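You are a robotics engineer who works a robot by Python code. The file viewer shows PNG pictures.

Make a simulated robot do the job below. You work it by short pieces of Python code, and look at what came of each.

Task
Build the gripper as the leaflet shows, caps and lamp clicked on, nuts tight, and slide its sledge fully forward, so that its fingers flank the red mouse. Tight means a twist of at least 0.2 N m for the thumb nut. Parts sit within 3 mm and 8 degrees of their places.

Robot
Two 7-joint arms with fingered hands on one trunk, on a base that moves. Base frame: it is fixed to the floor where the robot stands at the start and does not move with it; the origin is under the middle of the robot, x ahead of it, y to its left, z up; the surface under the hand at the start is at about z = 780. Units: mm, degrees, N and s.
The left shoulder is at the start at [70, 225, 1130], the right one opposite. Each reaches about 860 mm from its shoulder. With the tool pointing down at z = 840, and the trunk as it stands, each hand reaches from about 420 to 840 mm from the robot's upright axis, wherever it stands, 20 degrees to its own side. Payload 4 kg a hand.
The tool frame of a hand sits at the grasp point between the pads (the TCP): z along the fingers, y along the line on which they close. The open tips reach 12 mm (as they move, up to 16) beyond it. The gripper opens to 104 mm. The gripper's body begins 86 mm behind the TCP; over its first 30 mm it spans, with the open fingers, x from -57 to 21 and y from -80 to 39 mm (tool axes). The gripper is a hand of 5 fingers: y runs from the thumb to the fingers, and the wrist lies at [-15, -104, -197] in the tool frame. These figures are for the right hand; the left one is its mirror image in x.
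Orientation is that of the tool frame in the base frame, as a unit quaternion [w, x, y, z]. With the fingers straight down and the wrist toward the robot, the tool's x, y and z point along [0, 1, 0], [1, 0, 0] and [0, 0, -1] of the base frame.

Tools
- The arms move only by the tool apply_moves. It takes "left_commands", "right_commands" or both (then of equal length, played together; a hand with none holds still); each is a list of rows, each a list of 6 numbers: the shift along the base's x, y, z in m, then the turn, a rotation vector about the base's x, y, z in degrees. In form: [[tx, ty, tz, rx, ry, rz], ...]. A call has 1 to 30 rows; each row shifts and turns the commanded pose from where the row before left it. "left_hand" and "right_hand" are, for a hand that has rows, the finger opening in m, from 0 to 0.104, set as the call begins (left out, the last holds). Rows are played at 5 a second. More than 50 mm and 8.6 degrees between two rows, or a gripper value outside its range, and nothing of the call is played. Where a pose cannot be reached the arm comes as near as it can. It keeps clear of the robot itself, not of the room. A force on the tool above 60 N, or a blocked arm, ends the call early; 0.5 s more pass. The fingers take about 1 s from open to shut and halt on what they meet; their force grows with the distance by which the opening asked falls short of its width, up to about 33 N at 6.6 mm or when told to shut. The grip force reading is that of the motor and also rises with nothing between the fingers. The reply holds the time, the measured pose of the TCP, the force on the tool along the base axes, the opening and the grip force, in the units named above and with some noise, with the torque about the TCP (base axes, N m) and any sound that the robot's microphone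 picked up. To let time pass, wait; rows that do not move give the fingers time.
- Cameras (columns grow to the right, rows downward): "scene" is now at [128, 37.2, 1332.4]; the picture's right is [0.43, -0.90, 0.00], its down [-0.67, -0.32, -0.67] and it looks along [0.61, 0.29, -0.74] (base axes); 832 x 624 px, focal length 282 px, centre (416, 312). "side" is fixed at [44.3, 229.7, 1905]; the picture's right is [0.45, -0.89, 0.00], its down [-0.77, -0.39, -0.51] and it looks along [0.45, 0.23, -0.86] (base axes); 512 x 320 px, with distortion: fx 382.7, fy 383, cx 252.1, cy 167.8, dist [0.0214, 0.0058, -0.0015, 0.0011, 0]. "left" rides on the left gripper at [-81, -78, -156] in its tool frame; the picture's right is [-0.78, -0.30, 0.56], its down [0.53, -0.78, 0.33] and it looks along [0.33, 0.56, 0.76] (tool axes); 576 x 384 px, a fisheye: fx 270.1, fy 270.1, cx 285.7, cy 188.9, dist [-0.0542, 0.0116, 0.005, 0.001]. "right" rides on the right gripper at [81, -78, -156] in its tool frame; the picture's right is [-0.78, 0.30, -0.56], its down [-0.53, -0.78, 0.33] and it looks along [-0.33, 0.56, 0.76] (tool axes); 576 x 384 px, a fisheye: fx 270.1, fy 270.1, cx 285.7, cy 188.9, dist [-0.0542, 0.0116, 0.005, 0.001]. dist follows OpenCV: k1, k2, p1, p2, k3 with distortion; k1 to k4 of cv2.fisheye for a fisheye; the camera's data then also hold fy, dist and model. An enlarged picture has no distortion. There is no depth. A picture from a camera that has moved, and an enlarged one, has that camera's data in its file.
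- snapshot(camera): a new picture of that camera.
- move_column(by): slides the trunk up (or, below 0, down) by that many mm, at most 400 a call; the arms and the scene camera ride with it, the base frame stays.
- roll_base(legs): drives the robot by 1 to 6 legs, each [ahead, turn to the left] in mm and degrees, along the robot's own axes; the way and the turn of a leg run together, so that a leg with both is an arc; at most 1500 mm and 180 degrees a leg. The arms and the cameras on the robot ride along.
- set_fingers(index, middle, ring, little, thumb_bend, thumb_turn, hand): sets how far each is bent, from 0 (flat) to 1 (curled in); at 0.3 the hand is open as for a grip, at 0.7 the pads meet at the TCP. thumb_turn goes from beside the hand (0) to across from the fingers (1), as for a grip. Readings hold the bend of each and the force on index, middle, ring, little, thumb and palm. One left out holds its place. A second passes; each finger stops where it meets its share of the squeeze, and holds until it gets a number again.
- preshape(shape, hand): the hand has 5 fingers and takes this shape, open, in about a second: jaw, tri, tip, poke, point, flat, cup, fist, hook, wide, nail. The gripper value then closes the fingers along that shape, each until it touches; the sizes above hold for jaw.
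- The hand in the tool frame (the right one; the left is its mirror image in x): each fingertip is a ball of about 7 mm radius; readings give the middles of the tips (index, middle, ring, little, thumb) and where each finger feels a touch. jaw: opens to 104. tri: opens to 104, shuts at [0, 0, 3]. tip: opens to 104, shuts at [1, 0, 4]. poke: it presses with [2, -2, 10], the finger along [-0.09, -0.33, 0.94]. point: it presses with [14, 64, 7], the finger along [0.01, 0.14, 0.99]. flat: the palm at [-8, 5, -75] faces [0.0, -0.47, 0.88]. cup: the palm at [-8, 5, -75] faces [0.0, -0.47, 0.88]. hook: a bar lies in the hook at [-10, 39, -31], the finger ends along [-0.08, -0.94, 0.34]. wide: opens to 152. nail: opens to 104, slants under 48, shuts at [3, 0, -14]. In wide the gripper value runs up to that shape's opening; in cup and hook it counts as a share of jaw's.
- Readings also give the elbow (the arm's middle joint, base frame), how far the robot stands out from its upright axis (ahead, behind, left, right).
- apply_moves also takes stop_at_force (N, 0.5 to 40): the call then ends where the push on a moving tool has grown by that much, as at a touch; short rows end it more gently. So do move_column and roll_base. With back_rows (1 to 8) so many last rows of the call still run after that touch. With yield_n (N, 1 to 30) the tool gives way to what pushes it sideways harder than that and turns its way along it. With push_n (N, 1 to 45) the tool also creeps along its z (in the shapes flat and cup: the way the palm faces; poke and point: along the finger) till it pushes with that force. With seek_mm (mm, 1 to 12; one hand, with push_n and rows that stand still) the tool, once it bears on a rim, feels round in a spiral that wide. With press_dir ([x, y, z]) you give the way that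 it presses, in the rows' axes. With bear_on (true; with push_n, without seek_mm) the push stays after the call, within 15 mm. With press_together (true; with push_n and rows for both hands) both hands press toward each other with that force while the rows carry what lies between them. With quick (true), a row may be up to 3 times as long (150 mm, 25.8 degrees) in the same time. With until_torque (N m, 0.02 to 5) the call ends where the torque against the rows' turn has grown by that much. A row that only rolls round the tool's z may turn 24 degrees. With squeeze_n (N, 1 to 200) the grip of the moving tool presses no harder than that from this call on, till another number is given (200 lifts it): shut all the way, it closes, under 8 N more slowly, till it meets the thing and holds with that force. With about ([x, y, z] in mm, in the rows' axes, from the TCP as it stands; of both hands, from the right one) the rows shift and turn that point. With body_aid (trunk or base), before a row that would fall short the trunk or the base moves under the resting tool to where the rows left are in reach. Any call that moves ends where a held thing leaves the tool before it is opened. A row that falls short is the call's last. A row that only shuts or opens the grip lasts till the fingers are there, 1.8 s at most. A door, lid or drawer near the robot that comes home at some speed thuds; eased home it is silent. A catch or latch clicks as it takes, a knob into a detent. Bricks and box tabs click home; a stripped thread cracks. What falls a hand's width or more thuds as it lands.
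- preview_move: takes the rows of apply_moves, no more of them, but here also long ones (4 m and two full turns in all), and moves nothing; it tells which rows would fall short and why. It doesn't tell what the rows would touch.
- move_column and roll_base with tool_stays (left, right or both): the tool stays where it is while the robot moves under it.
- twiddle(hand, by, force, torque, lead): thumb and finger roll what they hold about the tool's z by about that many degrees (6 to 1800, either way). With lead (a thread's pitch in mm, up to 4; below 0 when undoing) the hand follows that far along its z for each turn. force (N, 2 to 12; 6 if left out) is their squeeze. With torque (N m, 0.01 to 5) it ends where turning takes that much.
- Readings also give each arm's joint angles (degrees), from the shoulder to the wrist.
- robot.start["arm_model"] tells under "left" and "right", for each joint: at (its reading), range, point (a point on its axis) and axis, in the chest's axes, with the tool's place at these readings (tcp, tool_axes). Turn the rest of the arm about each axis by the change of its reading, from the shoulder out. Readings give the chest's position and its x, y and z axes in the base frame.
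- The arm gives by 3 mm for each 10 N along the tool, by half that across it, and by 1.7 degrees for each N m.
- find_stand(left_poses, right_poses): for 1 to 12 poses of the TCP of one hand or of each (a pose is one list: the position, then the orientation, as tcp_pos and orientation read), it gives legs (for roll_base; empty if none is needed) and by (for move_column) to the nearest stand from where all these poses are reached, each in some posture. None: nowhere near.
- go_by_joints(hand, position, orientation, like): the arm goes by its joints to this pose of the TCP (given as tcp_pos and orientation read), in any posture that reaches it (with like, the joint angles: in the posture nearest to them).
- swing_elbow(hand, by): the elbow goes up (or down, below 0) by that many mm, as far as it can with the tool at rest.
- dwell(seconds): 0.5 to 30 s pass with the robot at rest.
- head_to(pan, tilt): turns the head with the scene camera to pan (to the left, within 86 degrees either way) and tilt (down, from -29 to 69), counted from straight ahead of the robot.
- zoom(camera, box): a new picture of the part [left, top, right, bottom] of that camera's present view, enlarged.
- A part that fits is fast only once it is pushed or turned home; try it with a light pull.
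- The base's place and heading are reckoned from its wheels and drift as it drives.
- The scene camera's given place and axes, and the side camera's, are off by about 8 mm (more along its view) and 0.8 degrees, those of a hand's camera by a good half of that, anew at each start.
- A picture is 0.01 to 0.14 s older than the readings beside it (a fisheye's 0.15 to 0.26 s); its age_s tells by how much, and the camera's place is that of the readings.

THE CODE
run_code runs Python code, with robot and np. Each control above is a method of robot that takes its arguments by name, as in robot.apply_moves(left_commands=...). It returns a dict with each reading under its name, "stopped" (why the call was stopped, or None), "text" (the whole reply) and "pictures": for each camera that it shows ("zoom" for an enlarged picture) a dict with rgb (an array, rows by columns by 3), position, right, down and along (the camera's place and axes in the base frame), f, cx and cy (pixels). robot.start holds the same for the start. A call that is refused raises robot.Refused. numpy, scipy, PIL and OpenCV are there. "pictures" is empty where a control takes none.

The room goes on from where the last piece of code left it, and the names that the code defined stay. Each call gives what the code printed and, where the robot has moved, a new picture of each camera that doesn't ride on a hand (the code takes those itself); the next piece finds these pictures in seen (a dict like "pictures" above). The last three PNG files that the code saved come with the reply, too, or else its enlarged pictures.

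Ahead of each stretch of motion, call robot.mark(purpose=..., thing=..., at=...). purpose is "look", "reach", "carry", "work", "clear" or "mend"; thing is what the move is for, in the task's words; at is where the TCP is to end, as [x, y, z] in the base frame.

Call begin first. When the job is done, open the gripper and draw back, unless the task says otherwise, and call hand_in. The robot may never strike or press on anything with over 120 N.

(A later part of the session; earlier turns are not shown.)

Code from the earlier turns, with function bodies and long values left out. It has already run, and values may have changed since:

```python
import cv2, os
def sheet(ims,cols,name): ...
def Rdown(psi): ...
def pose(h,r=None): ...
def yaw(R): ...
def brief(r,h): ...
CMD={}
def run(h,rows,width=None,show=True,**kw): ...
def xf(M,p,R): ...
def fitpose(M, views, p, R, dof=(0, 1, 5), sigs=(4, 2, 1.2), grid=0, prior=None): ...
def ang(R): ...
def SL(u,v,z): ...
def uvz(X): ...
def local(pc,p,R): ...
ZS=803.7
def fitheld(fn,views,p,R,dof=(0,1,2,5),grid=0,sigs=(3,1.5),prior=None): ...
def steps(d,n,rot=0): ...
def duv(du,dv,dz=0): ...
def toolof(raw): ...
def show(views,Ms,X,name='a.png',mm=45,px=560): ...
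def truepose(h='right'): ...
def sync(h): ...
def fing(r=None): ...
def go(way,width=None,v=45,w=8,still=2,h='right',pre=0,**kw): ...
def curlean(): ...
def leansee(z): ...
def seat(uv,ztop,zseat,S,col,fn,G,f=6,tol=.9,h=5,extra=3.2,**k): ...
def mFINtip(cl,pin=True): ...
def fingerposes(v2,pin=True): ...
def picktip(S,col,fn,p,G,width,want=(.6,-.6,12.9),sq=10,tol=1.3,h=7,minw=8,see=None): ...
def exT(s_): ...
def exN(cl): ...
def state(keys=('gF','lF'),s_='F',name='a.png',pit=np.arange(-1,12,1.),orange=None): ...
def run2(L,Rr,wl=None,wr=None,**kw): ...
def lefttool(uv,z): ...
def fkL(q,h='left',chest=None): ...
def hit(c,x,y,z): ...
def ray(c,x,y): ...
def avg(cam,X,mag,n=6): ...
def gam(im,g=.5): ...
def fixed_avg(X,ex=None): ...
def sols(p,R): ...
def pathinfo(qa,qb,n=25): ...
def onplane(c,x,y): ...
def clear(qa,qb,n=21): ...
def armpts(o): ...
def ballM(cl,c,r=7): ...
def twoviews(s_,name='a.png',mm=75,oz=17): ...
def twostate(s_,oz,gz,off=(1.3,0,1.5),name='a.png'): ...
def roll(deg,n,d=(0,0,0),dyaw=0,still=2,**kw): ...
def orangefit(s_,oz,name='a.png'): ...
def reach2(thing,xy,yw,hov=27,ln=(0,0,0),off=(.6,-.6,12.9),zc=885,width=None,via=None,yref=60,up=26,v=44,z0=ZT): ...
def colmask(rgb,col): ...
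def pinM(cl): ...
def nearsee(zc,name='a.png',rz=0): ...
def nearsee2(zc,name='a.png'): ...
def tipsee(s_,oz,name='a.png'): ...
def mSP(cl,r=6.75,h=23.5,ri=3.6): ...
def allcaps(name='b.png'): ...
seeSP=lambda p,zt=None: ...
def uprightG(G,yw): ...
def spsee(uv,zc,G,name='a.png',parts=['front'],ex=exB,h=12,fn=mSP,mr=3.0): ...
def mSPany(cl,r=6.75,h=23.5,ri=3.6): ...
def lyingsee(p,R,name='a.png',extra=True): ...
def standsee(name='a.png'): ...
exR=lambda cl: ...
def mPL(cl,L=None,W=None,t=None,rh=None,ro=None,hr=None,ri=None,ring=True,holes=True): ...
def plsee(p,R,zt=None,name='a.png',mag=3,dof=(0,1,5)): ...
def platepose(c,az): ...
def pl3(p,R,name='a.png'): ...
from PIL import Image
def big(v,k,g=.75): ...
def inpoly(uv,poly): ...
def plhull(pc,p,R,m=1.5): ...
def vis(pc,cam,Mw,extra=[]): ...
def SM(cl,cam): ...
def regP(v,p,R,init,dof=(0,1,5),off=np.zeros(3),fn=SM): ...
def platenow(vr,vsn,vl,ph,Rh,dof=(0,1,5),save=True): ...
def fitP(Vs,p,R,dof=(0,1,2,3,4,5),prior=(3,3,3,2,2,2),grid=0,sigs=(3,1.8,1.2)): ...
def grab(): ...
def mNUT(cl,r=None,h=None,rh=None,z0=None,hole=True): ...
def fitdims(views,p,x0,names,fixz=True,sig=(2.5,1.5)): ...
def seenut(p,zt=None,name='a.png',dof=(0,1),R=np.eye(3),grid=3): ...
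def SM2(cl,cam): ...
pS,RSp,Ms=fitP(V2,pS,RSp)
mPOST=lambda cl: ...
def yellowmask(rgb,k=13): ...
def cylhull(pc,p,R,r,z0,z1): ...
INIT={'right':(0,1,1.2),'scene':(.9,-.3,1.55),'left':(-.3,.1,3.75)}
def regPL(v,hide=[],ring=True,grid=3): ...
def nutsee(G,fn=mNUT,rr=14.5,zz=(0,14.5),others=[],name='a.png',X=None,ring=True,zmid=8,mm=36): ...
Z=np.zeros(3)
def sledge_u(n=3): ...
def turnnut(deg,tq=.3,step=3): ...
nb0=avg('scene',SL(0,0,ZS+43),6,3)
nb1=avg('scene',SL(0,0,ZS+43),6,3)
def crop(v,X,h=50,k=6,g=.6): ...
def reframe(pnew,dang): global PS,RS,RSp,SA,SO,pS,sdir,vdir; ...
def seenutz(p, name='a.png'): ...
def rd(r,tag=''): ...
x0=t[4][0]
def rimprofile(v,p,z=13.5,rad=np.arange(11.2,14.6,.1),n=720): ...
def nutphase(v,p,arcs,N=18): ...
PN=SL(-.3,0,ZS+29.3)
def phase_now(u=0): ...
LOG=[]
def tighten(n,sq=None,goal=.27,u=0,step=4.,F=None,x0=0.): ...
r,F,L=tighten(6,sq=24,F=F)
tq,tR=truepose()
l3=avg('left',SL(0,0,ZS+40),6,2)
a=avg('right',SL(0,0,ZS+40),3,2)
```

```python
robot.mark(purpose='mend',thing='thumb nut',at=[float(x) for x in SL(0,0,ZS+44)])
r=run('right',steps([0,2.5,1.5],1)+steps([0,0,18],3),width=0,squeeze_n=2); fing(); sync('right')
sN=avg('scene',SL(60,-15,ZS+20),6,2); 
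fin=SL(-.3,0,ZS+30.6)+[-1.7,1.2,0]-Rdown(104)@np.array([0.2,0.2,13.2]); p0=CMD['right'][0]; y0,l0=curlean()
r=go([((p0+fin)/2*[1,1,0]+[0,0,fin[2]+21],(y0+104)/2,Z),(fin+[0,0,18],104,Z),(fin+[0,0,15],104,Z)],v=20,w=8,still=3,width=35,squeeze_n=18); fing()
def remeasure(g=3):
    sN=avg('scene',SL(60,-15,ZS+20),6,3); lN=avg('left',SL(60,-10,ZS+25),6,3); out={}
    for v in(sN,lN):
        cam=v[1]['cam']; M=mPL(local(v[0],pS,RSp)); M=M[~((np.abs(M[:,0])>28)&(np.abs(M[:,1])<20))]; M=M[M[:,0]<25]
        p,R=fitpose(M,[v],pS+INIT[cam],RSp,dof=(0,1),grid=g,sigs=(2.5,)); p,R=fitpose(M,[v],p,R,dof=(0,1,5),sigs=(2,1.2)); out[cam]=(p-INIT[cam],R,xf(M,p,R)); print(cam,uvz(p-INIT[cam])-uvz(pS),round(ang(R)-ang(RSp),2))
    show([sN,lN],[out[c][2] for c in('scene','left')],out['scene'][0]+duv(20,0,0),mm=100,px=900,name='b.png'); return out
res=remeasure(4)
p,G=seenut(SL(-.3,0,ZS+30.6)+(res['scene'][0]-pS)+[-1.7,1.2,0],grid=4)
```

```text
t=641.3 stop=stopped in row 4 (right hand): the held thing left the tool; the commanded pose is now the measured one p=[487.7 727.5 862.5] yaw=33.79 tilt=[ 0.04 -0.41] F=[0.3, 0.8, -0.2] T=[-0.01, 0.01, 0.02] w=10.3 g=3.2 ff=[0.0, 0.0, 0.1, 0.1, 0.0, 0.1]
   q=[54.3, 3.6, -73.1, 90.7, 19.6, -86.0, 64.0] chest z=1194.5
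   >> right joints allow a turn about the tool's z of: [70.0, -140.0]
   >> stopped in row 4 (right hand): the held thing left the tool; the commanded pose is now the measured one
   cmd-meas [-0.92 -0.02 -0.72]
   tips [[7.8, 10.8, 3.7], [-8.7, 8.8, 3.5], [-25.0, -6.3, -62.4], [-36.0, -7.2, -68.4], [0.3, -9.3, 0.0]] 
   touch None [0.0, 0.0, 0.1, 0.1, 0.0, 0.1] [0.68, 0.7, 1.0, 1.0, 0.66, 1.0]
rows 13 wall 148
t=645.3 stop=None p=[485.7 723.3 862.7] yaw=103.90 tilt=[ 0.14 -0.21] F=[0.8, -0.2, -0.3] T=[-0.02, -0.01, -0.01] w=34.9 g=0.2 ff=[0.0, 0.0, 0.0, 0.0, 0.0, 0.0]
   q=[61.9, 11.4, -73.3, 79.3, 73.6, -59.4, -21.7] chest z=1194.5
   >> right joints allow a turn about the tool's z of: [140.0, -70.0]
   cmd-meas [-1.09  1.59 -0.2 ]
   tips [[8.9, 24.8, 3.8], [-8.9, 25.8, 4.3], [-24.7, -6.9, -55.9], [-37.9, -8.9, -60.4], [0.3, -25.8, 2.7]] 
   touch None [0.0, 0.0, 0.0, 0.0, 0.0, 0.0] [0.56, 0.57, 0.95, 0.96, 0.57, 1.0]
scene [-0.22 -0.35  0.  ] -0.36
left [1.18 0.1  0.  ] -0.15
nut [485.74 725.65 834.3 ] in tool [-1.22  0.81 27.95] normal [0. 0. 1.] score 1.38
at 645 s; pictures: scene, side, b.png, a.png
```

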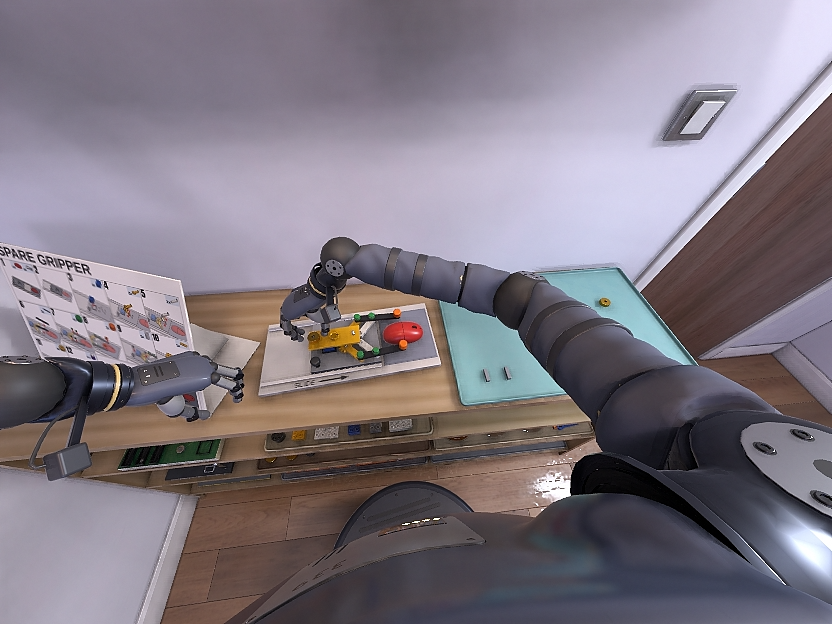

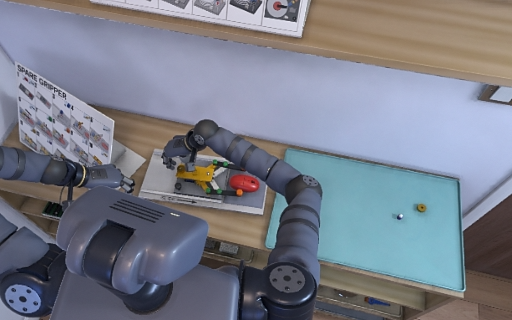

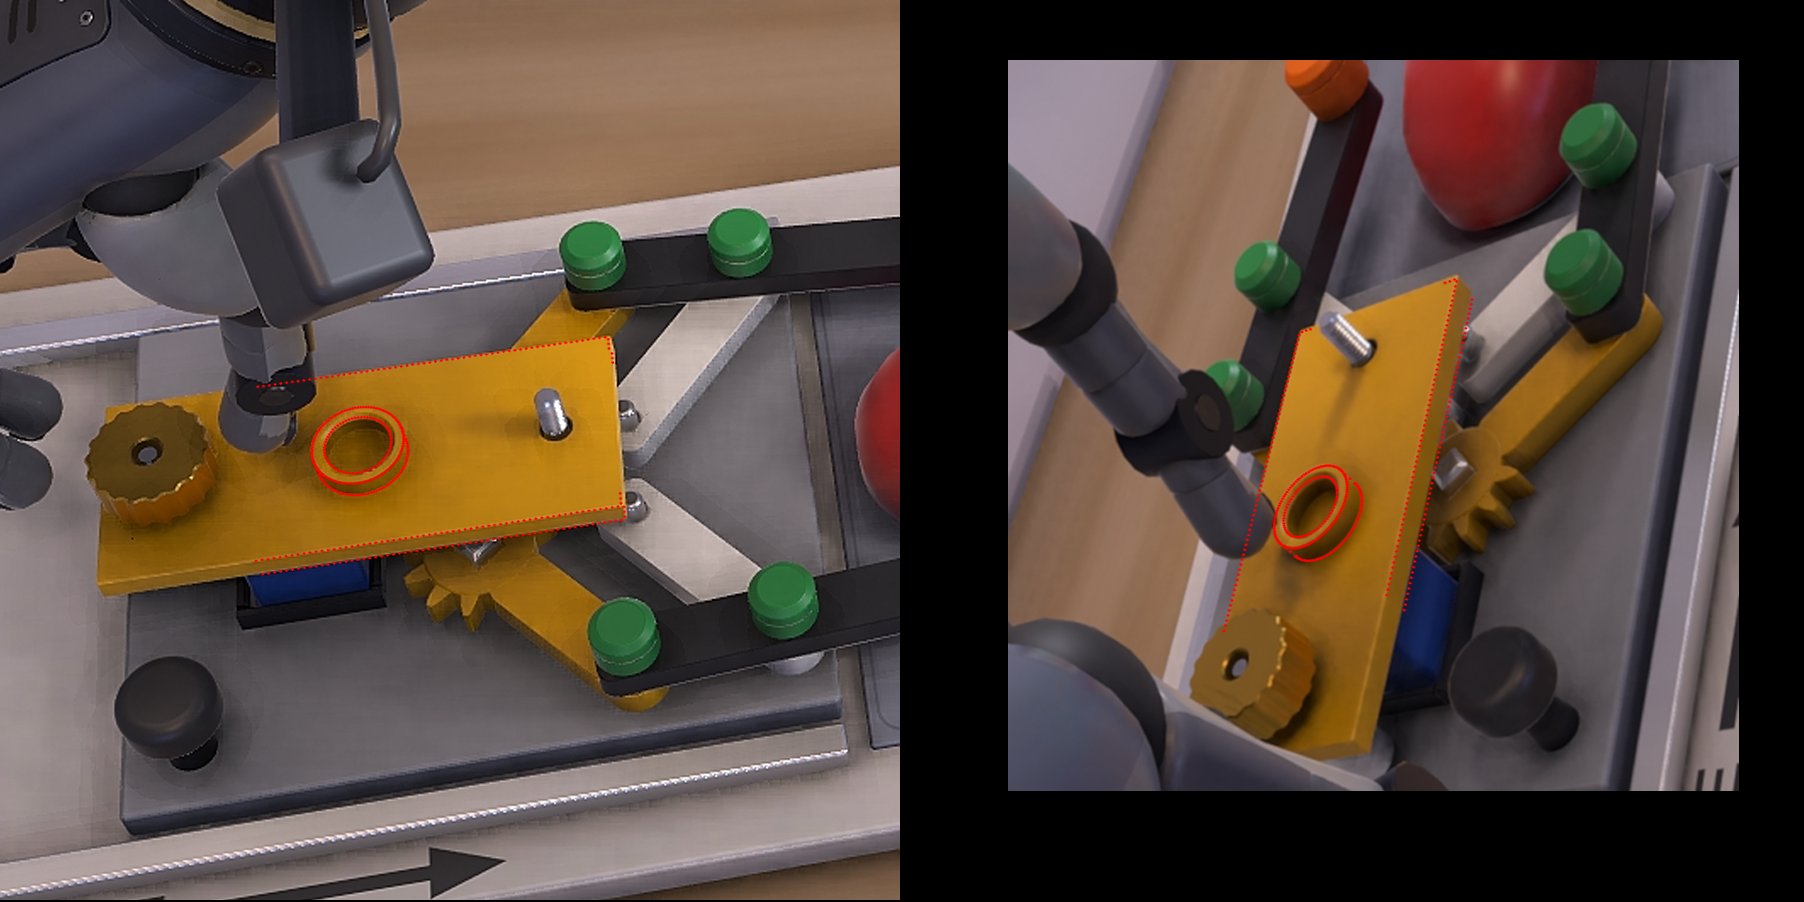

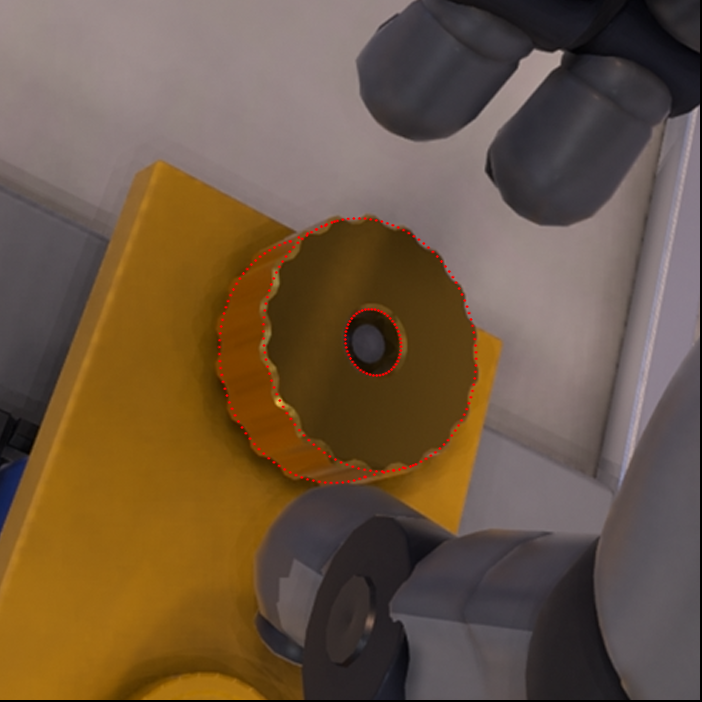

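```python
print('knurl',phase_now())
R=CMD['right'][1]; want=np.array([.2,-.2,13.4]); d=R@((G[0]-want)*[.7,.7,1]); print(d)
r=run('right',steps([d[0],d[1],-4],2)+steps([0,0,d[2]+4],4)+[[0]*6],stop_at_force=2); fing()
p,G=seenutz(p)
```

```text
knurl (np.float64(6.6), np.float64(0.35))
[  0.8    0.93 -14.55]
t=646.9 stop=None p=[486.4 723.7 847.5] yaw=103.89 tilt=[ 0.01 -0.11] F=[0.7, 0.5, -0.7] T=[0.02, 0.0, -0.02] w=34.9 g=0.0 ff=[0.0, 0.1, 0.0, 0.1, 0.1, 0.0]
   q=[60.7, 11.0, -73.6, 77.7, 73.2, -58.2, -22.9] chest z=1194.5
   >> right joints allow a turn about the tool's z of: [120.0, -70.0]
   cmd-meas [-1.    2.12  0.45]
   tips [[8.9, 24.8, 3.8], [-8.9, 25.8, 4.3], [-24.7, -6.9, -55.9], [-37.9, -8.9, -60.4], [0.3, -25.8, 2.7]] 
   touch None [0.0, 0.1, 0.0, 0.1, 0.1, 0.0] [0.56, 0.57, 0.95, 0.96, 0.57, 1.0]
in tool [-0.1  -0.08 13.29]
at 647 s; pictures: scene, side, a.png
```

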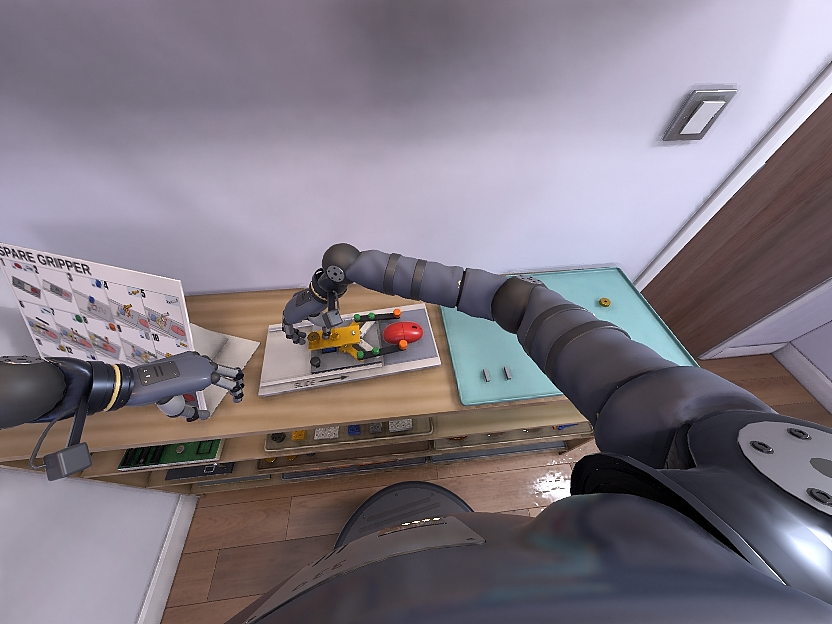

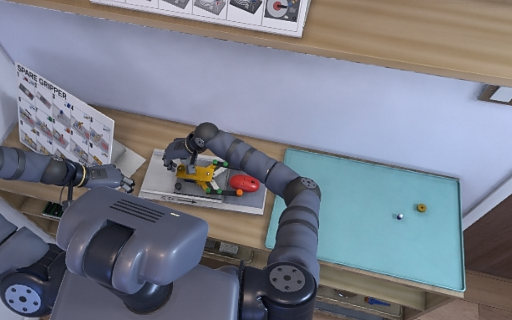

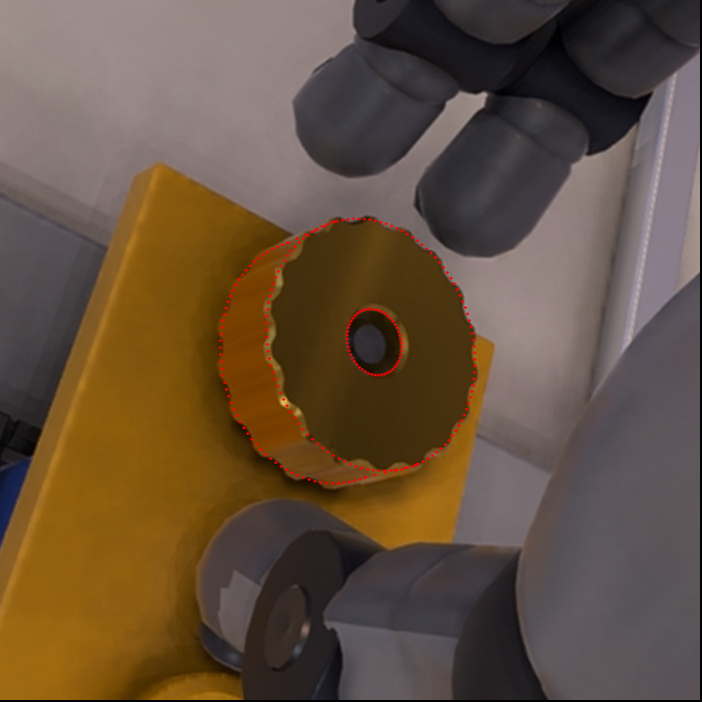

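```python
def mon(zt=13.3):
    tq,tR=truepose(); P=tq+tR@np.array([0,0,zt]); v=avg('right',P+[0,0,13],5,1); tq,tR=toolof(v[1]); P=tq+tR@np.array([0,0,zt])
    p,R,Ms=fitheld(mNUT,[v],P,np.eye(3),dof=(0,1),grid=3,sigs=(2.2,1.4)); ph,amp,_,_=nutphase(v,p,[(0,360)]); g=tR.T@(p-tq)
    print(f'     knurl {ph:.1f} ({amp:.2f}) in tool {g[:2]} tcp z {tq[2]:.1f}'); return ph,g,v
def stroke(steps_,goal=.27,zt=13.3):
    L=[]
    for k,st in enumerate(steps_):
        n=int(np.ceil(st/4.01)); r=run('right',[[0,0,0,0,0,-st/n]]*n+[[0]*6]*2,show=False); F,t=rd(r,k); ph,g,v=mon(zt); L.append(r['right_ft_torque'][2])
        if r['stopped'] or (len(L)>1 and np.mean(L[-2:])>goal) or abs(F[0])>5 or abs(t[4][0])>4 or t[0][0]>12.5 or t[1][0]<-12 or abs(g[0])>2.5: break
    return r,F,L,v
robot.mark(purpose='work',thing='thumb nut',at=[float(x) for x in truepose()[0]])
r=run('right',[[0]*6]*8,width=0,squeeze_n=22,show=False); F,t=rd(r,'closed'); mon()
r,F,L,v=stroke([8,4,4,4,4,4,4]); Image.fromarray(big(v,1.5)).save('a.png')
```

```text
closed yaw 103.9 Tz 0.00 Ftool [ 0.7 -0.4  0.1] idx [9.0, 14.9, 4.4] mid [-10.0, 15.4, 2.3] th [0.0, -18.5, 3.8] ff [10.2, 8.6, 19.8] w 19.0  []
     knurl 6.2 (0.13) in tool [-1.15  0.5 ] tcp z 847.4
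0 yaw 96.0 Tz 0.16 Ftool [ 2.8 -0.6  0.3] idx [9.0, 14.9, 4.4] mid [-10.0, 15.4, 2.3] th [-3.1, -18.7, 1.4] ff [10.4, 9.8, 20.3] w 18.5  []
     knurl 6.3 (0.13) in tool [-2.01  0.52] tcp z 846.6
1 yaw 92.2 Tz 0.13 Ftool [ 2.4 -1.1  0.3] idx [10.6, 14.0, 4.3] mid [-10.4, 15.5, 4.0] th [-2.8, -17.0, 1.6] ff [11.4, 8.2, 19.9] w 17.6  []
     knurl 7.4 (0.14) in tool [-1.69  0.76] tcp z 847.5
2 yaw 88.2 Tz 0.23 Ftool [ 3.2 -1.4  0.1] idx [8.6, 15.2, 3.9] mid [-10.4, 15.5, 4.0] th [-2.8, -17.0, 1.6] ff [15.0, 9.3, 20.8] w 17.7  []
     knurl 6.8 (0.22) in tool [-1.55  0.69] tcp z 847.3
3 yaw 84.5 Tz 0.21 Ftool [ 3.  -1.8  0. ] idx [8.5, 13.1, 3.5] mid [-10.4, 15.5, 4.0] th [-2.2, -18.1, 3.0] ff [13.8, 9.6, 20.2] w 17.7  []
     knurl 5.1 (0.26) in tool [-2.03  0.67] tcp z 847.7
4 yaw 80.5 Tz 0.02 Ftool [ 5.8  3.3 -0. ] idx [7.5, 8.5, 1.9] mid [-9.0, 13.9, 3.2] th [13.6, 0.4, -2.9] ff [0.0, 10.2, 14.1] w 15.4  []
     knurl 6.8 (0.06) in tool [-5.17 -1.01] tcp z 847.0
at 654 s; pictures: scene, side, a.png
```

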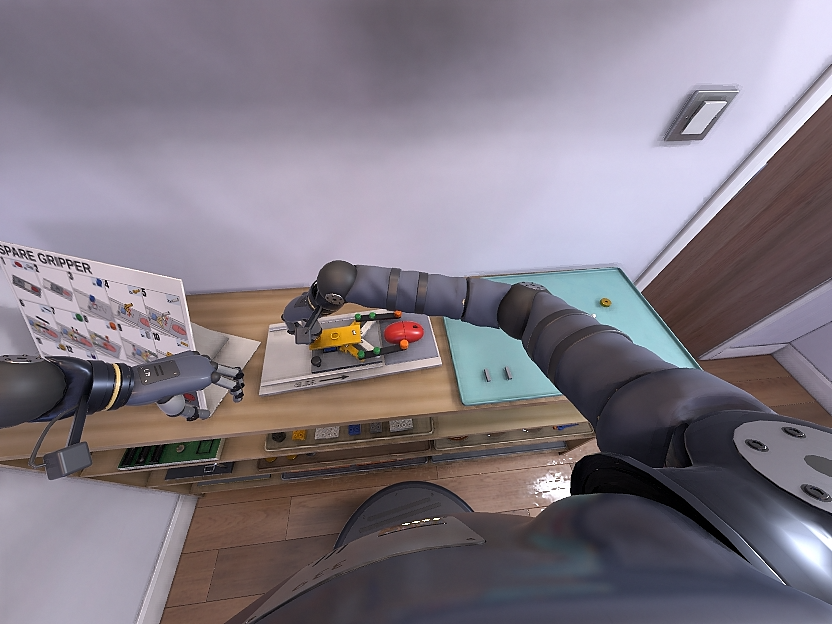

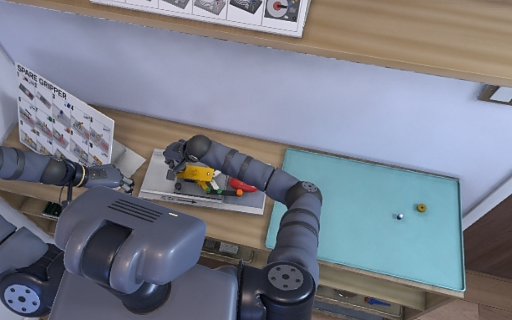

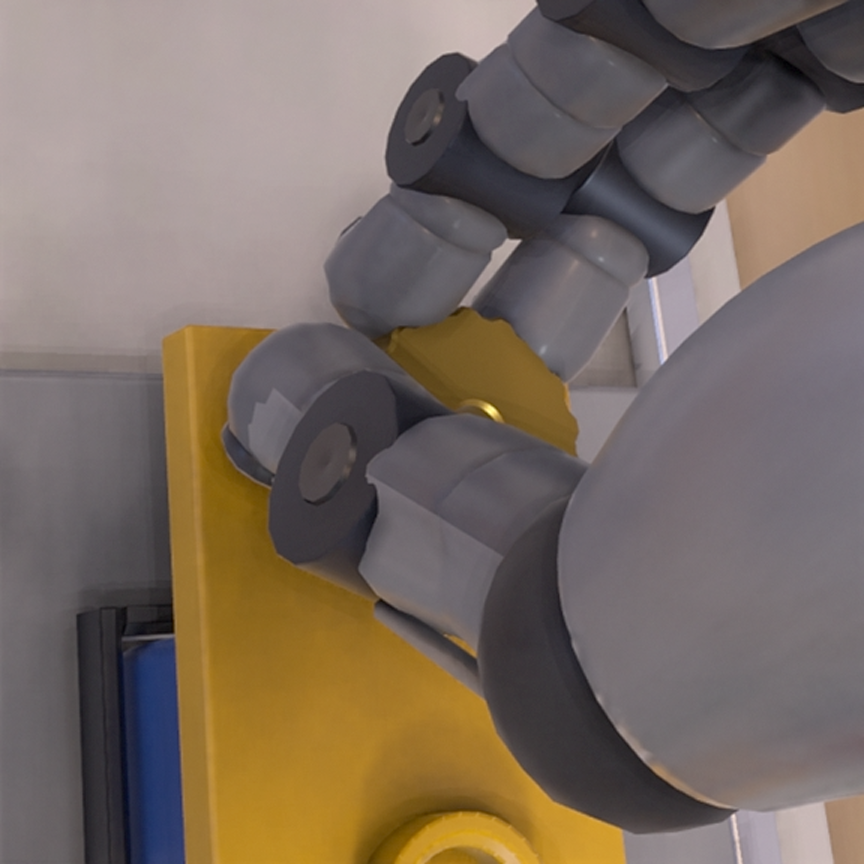

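```python
robot.mark(purpose='mend',thing='thumb nut',at=[float(x) for x in SL(0,0,ZS+60)])
tR=CMD['right'][1]
r=run('right',steps(tR@np.array([0,.8,0])+[0,0,1.5],1)+steps([0,0,15],3),width=0,squeeze_n=2); fing(); sync('right')
vq=avg('scene',SL(0,0,ZS+43),6,4); vl_=avg('left',SL(0,0,ZS+43),6,4); vr_=avg('right',SL(0,0,ZS+43),5,3)
out=[]
for v in(vq,vl_,vr_,nb0,nb1):
    P=PN if v is not nb0 else SL(-.3,0,ZS+29.3)*[0,0,1]+np.r_[497.1,725.7,0]
    ph,amp,I,y=nutphase(v,P+np.array(INIT[v[1]['cam']]),[(0,360)]); print(v[1]['cam'],round(ph,1),round(amp,2))
sheet([crop(vq,PN+[0,0,13],70,4),crop(vl_,PN+[0,0,13],90,3),crop(vr_,PN+[0,0,13],180,1.6)],3,'a.png')
```

```text
t=655.3 stop=stopped in row 4 (right hand): the held thing left the tool; the commanded pose is now the measured one p=[488.8 723.6 862.8] yaw=80.13 tilt=[0. 0.] F=[0.0, -0.8, -0.6] T=[0.01, 0.03, 0.04] w=0.0 g=2.9 ff=[0.0, 0.1, 0.0, 0.1, 0.1, 0.0]
   q=[60.1, 12.6, -74.3, 87.8, 52.2, -60.2, 13.7] chest z=1194.3
   >> right joints allow a turn about the tool's z of: [120.0, -90.0]
   >> stopped in row 4 (right hand): the held thing left the tool; the commanded pose is now the measured one
   cmd-meas [-0.4   1.12  0.6 ]
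   tips [[8.4, 5.4, 4.7], [-8.6, 5.1, 3.6], [-25.7, -6.6, -54.8], [-36.0, -7.5, -61.8], [0.5, -7.9, 2.8]] 
   touch None [0.0, 0.1, 0.0, 0.1, 0.1, 0.0] [0.68, 0.7, 0.95, 0.96, 0.71, 1.0]
scene 4.4 0.2
left 5.2 0.13
right 4.2 0.17
scene 0.1 0.24
scene -5.7 0.26
at 655 s; pictures: scene, side, a.png
```

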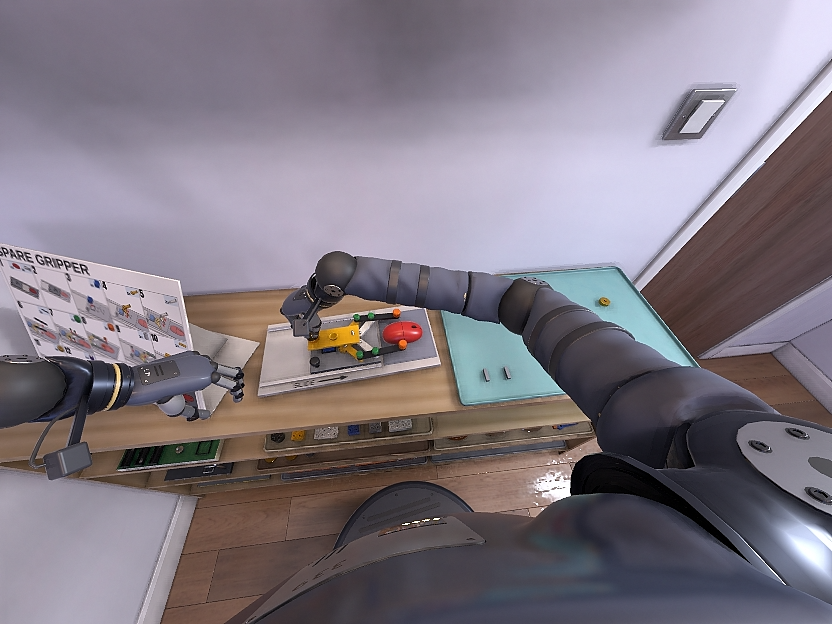

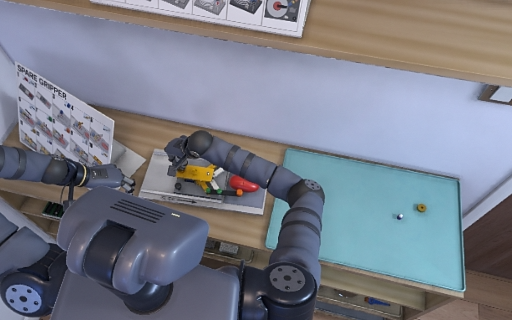

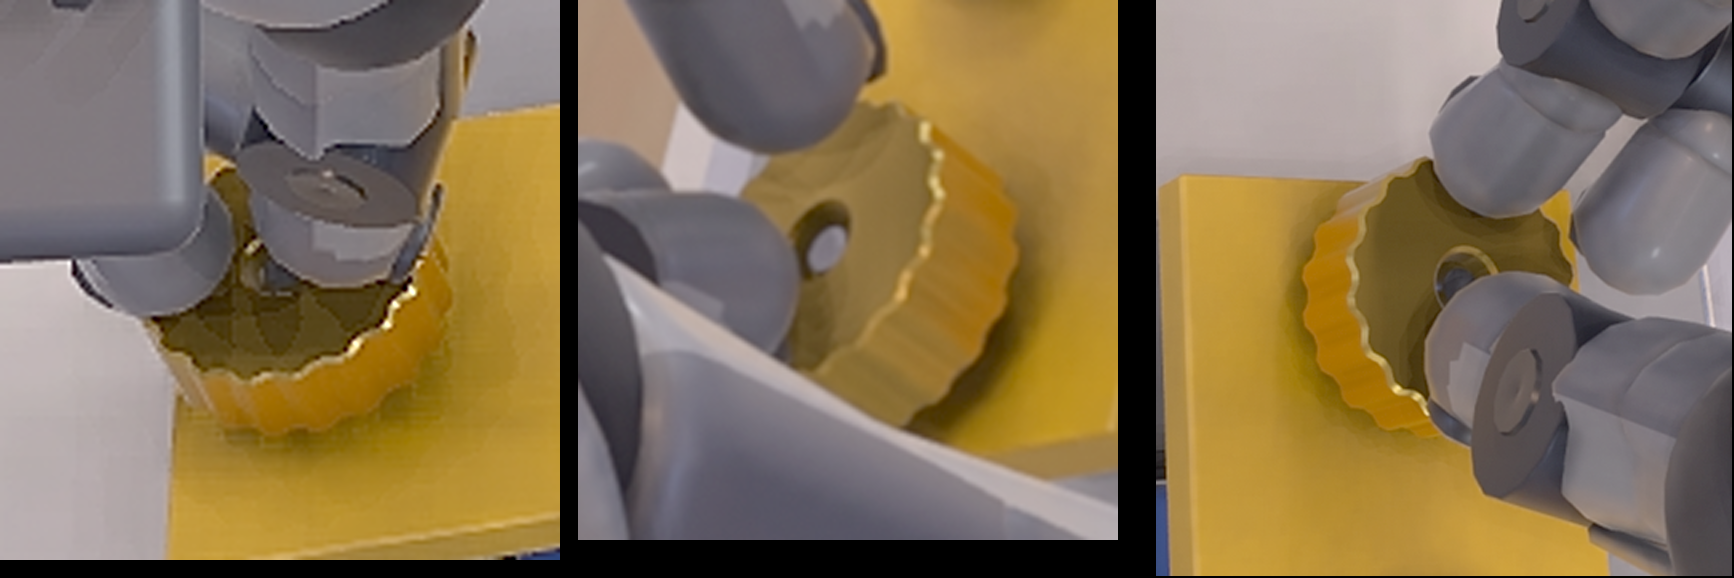

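```python
p,G=seenut(SL(-.3,0,ZS+30.6)+[-.6,1.6,0],grid=3)
fin=p+[-.8,-.3,0]-Rdown(106)@np.array([0.6,0.0,12.2]); p0=CMD['right'][0]; y0,l0=curlean()
robot.mark(purpose='mend',thing='thumb nut',at=[float(x) for x in fin])
r=go([(fin+[0,0,17],97,Z),(fin+[0,0,13],106,Z)],v=8,w=7,still=3,width=35,squeeze_n=21); fing()
p,G=seenut(p,grid=3)
R=CMD['right'][1]; want=np.array([.6,-.2,11.2]); d=R@((G[0]-want)*[.7,.7,1]); print(d)
if r['right_gripper_width']>32:
    r=run('right',steps([d[0],d[1],-4],2)+steps([0,0,d[2]+4],4)+[[0]*6],stop_at_force=2.5); fing()
    p,G=seenutz(p)
```

```text
nut [487.4  724.23 834.3 ] in tool [ 0.85 -0.64 29.1 ] normal [0. 0. 1.] score 1.05
rows 8 wall 147
t=657.0 stop=None p=[486.2 724.7 860.4] yaw=105.98 tilt=[0.34 0.05] F=[0.0, 0.3, 0.6] T=[-0.03, 0.02, 0.01] w=35.3 g=0.1 ff=[0.0, 0.0, 0.0, 0.0, 0.1, 0.1]
   q=[62.0, 10.8, -73.1, 77.6, 76.0, -59.6, -25.7] chest z=1194.3
   >> right joints allow a turn about the tool's z of: [130.0, -70.0]
   cmd-meas [ 0.97 -0.61 -0.9 ]
   tips [[7.6, 25.4, 4.1], [-9.1, 25.5, 3.7], [-25.7, -6.6, -54.8], [-36.0, -7.5, -61.8], [-0.5, -25.2, 3.6]] 
   touch None [0.0, 0.0, 0.0, 0.0, 0.1, 0.1] [0.57, 0.56, 0.95, 0.96, 0.57, 1.0]
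nut [486.14 727.14 834.3 ] in tool [-0.68  0.23 26.22] normal [0. 0. 1.] score 1.4
[  0.78   0.54 -15.02]
t=658.9 stop=stopped in row 7 (right hand): the force on the tool changed by as much as was asked; the commanded pose now lies on the row's line, as far along as the tool got p=[486.9 726.4 846.2] yaw=105.98 tilt=[0.23 0.03] F=[-0.4, -0.1, 1.0] T=[-0.03, 0.03, 0.02] w=35.4 g=0.0 ff=[0.1, 0.0, 0.0, 0.1, 0.5, 0.0]
   q=[60.9, 10.4, -73.4, 76.0, 75.6, -58.6, -27.0] chest z=1194.2
   >> right joints allow a turn about the tool's z of: [130.0, -60.0]
   >> stopped in row 7 (right hand): the force on the tool changed by as much as was asked; the commanded pose now lies on the row's line, as far along as the tool got
   cmd-meas [ 0.53 -0.21 -0.2 ]
   tips [[7.6, 25.4, 4.1], [-9.1, 25.5, 3.7], [-25.7, -6.6, -54.8], [-36.0, -7.5, -61.8], [0.0, -26.1, 2.8]] 
   touch [None, None, None, None, [3.4, -29.1, 12.1]] [0.1, 0.0, 0.0, 0.1, 0.5, 0.0] [0.57, 0.56, 0.95, 0.96, 0.57, 1.0]
in tool [ 1.09 -0.56 11.7 ]
at 659 s; pictures: scene, side, a.png
```

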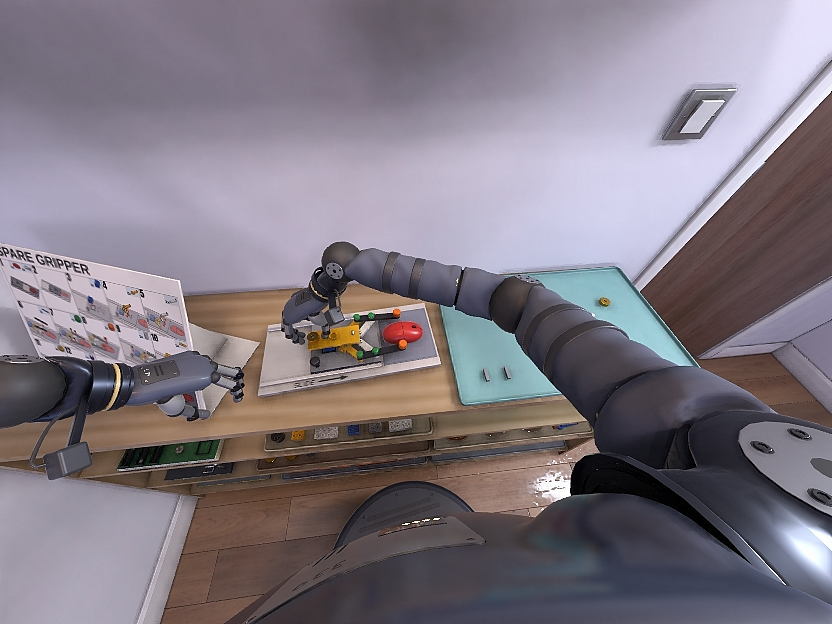

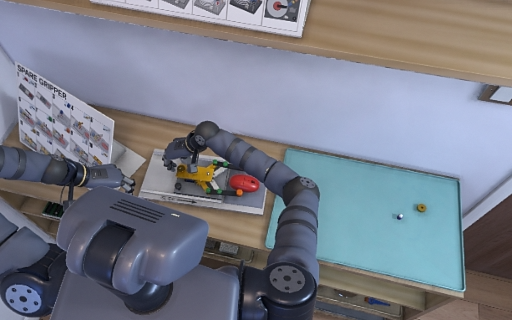

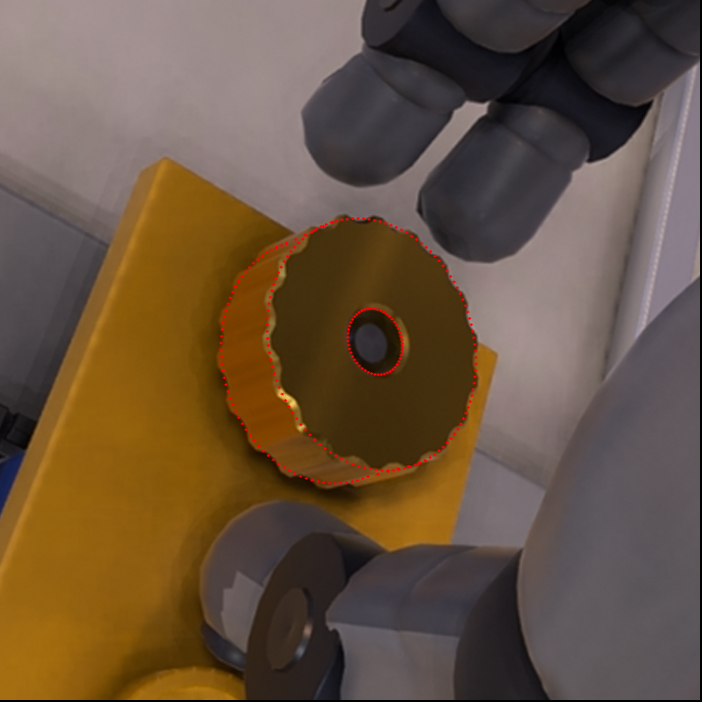

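```python
robot.mark(purpose='work',thing='thumb nut',at=[float(x) for x in truepose()[0]])
r=run('right',[[0]*6]*5+steps([0,0,-.6],1)+[[0]*6]*2,width=0,squeeze_n=21,show=False); F,t=rd(r,'closed'); print(r.get('right_touch')); mon(11.8)
def stroke2(steps_,goal=.27,zt=11.8,tq=.3):
    L=[]; v=None
    for k,st in enumerate(steps_):
        n=int(np.ceil(st/5.01)); r=run('right',[[0,0,0,0,0,-st/n]]*n+[[0]*6]*2,show=False); F,t=rd(r,k); print('     touch',r.get('right_touch')); ph,g,v=mon(zt); L.append(r['right_ft_torque'][2])
        if r['stopped'] or (len(L)>1 and np.mean(L[-2:])>goal) or L[-1]>goal+.03 or abs(F[0])>5.5 or abs(t[4][0])>4.5 or t[4][2]<1.2 or t[0][0]>12.5 or t[1][0]<-12 or abs(g[0])>2.5: break
    return r,F,L,v
r,F,L,v=stroke2([10,5,5]); Image.fromarray(big(v,1.5)).save('a.png')
```

```text
closed yaw 106.0 Tz 0.00 Ftool [-1.8 -1.6 -1.3] idx [9.6, 15.3, 3.7] mid [-8.0, 14.6, 3.2] th [-0.2, -17.7, 3.1] ff [9.7, 11.2, 22.4] w 18.7  []
[[8.1, 10.7, 3.4], [-6.1, 11.4, 3.7], None, None, [1.8, -14.4, 3.7]]
     knurl 5.2 (0.25) in tool [ 1.56 -0.08] tcp z 845.6
0 yaw 96.3 Tz 0.13 Ftool [ 0.4 -1.7  0. ] idx [9.5, 15.6, 2.4] mid [-8.0, 14.9, 4.3] th [-2.3, -17.9, 1.9] ff [9.6, 10.6, 20.9] w 17.7  []
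     touch [[6.8, 10.8, 3.2], [-6.4, 11.5, 4.0], None, None, [-1.0, -13.3, 3.4]]
     knurl 5.1 (0.27) in tool [0.54 0.1 ] tcp z 845.8
1 yaw 91.3 Tz 0.00 Ftool [-1.6 -0.1 -1.1] idx [6.9, 17.4, 3.7] mid [-9.5, 8.6, 1.7] th [1.8, -12.6, 1.4] ff [11.0, 10.1, 16.5] w 15.1  []
     touch [[8.2, 16.2, 4.0], [-6.9, 9.5, 2.8], None, None, [2.7, -9.4, 2.4]]
     knurl 1.4 (0.12) in tool [1.74 1.94] tcp z 845.0
2 yaw 85.8 Tz 0.01 Ftool [-2.9  0.4 -1.3] idx [10.2, 16.2, 3.7] mid [-9.5, 8.6, 1.7] th [0.7, -11.8, 1.7] ff [10.5, 8.8, 17.9] w 13.9  []
     touch [[10.2, 15.0, 3.9], [-8.2, 9.4, 3.0], None, None, [1.3, -10.6, 2.8]]
     knurl 3.5 (0.13) in tool [2.78 3.22] tcp z 846.5
at 665 s; pictures: scene, side, a.png
```

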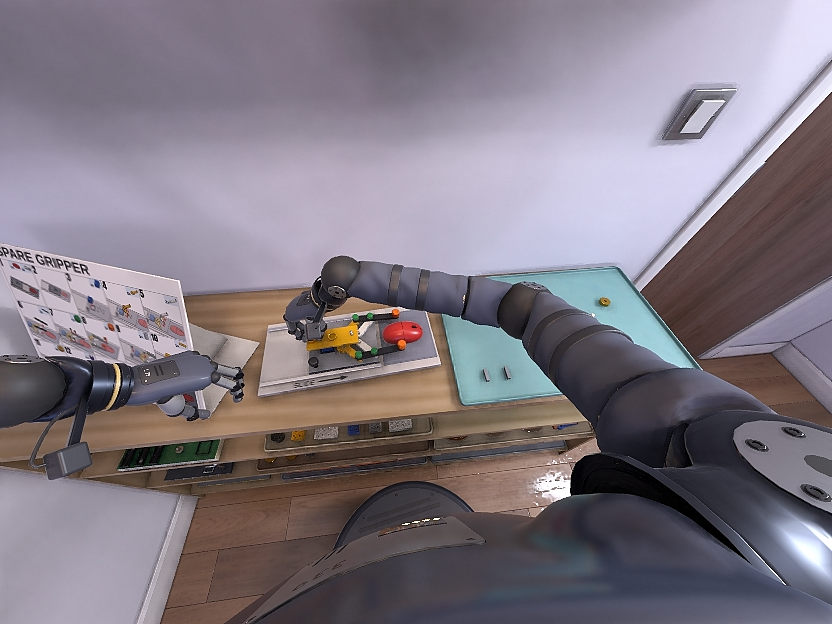

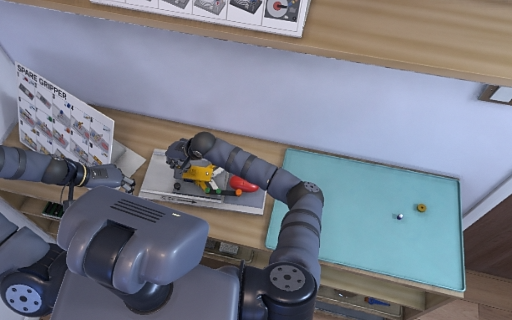

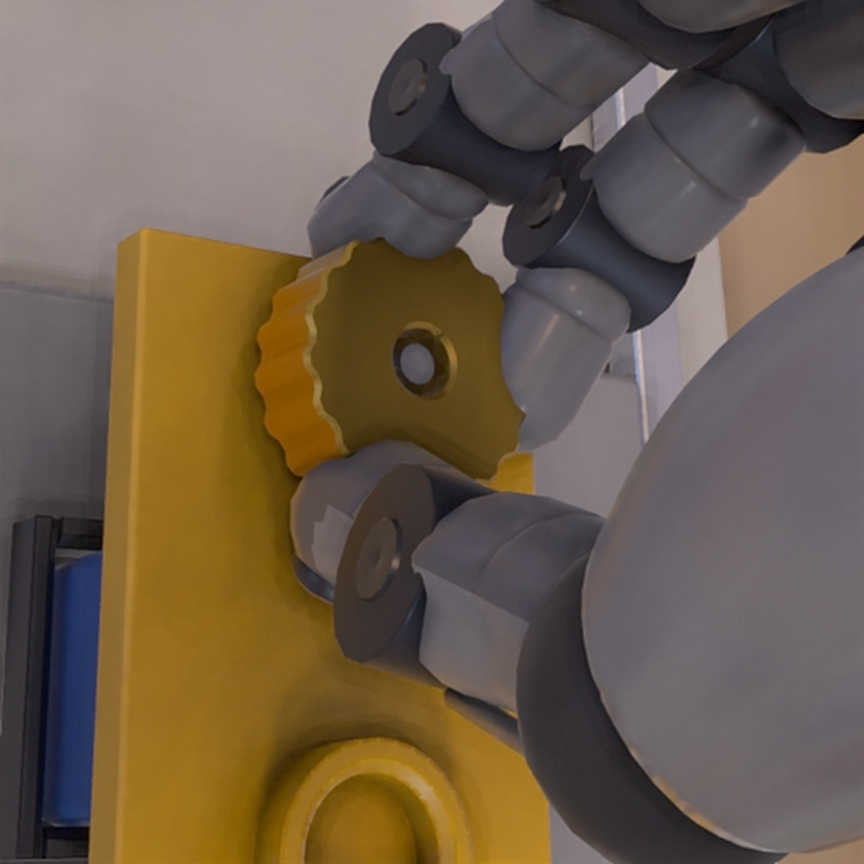

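```python
print(r['text'][r['text'].find('right_tcp'):])
vq=avg('scene',SL(0,0,ZS+43),6,4); vl_=avg('left',SL(0,0,ZS+43),6,4); vr_=avg('right',SL(0,0,ZS+43),5,3)
out=[]
for v in(vq,vl_,vr_):
    P=SL(-3,0,ZS+29.3)+np.array(INIT[v[1]['cam']]); ph,amp,I,y=nutphase(v,P,[(0,360)]); print(v[1]['cam'],round(ph,1),round(amp,2))
    out.append(cv2.resize(gam(np.clip(I,0,255).astype(np.uint8),.6).transpose(1,0,2)[::-1],(1800,170),interpolation=cv2.INTER_CUBIC))
sheet(out,1,'b.png')
sheet([crop(vq,PN+[0,0,13],80,4),crop(vl_,PN+[0,0,13],105,3),crop(vr_,PN+[0,0,13],200,1.6)],3,'a.png')
```

```text
right_tcp_pos: [488.8, 724.8, 845.1]
right_orientation: [0.0, 0.037, 0.999, 0.003]
right_contact_force: [3.2, 0.4, 1.5]
right_mean force: [2.9, 0.22, 1.3]
right_ft_torque: [0.02, 0.01, 0.01]
right_gripper_width: 13.9
right_grasp_force: 20.8
right_shape: tri
right_bend: [0.63, 0.7, 1.0, 1.0, 0.64, 1.0]
right_finger forces: [10.5, 8.8, 0.0, 0.0, 17.9, 0.0]
right_fingertips: [[10.2, 16.2, 3.7], [-9.5, 8.6, 1.7], [-25.9, -3.8, -64.7], [-37.1, -5.8, -70.5], [0.7, -11.8, 1.7]]
right_touch: [[10.2, 15.0, 3.9], [-8.2, 9.4, 3.0], -, -, [1.3, -10.6, 2.8]]
right_joint angles: [58.7, 12.5, -74.3, 84.6, 56.4, -57.1, 4.0]
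right_elbow: [474.0, 311.5, 1030.0]
right joints allow a turn about the tool's z of: [100.0, -80.0]
trunk travel left (down, up): [-689.0, 251.0]
robot x, y, heading: [41.4, 428.2, 22.3]
stands out: [590.0, 270.0, 547.0, 348.0]
chest position: [43.9, 430.5, 1194.6]
chest axes: [[0.9237, 0.3831, -0.0005], [-0.3831, 0.9237, 0.0001], [0.0005, 0.0001, 1.0]]
head pan, tilt: [-15.0, 52.1]
scene 7.5 0.25
left 1.8 0.2
right 3.6 0.14
at 665 s; pictures: b.png, a.png
```

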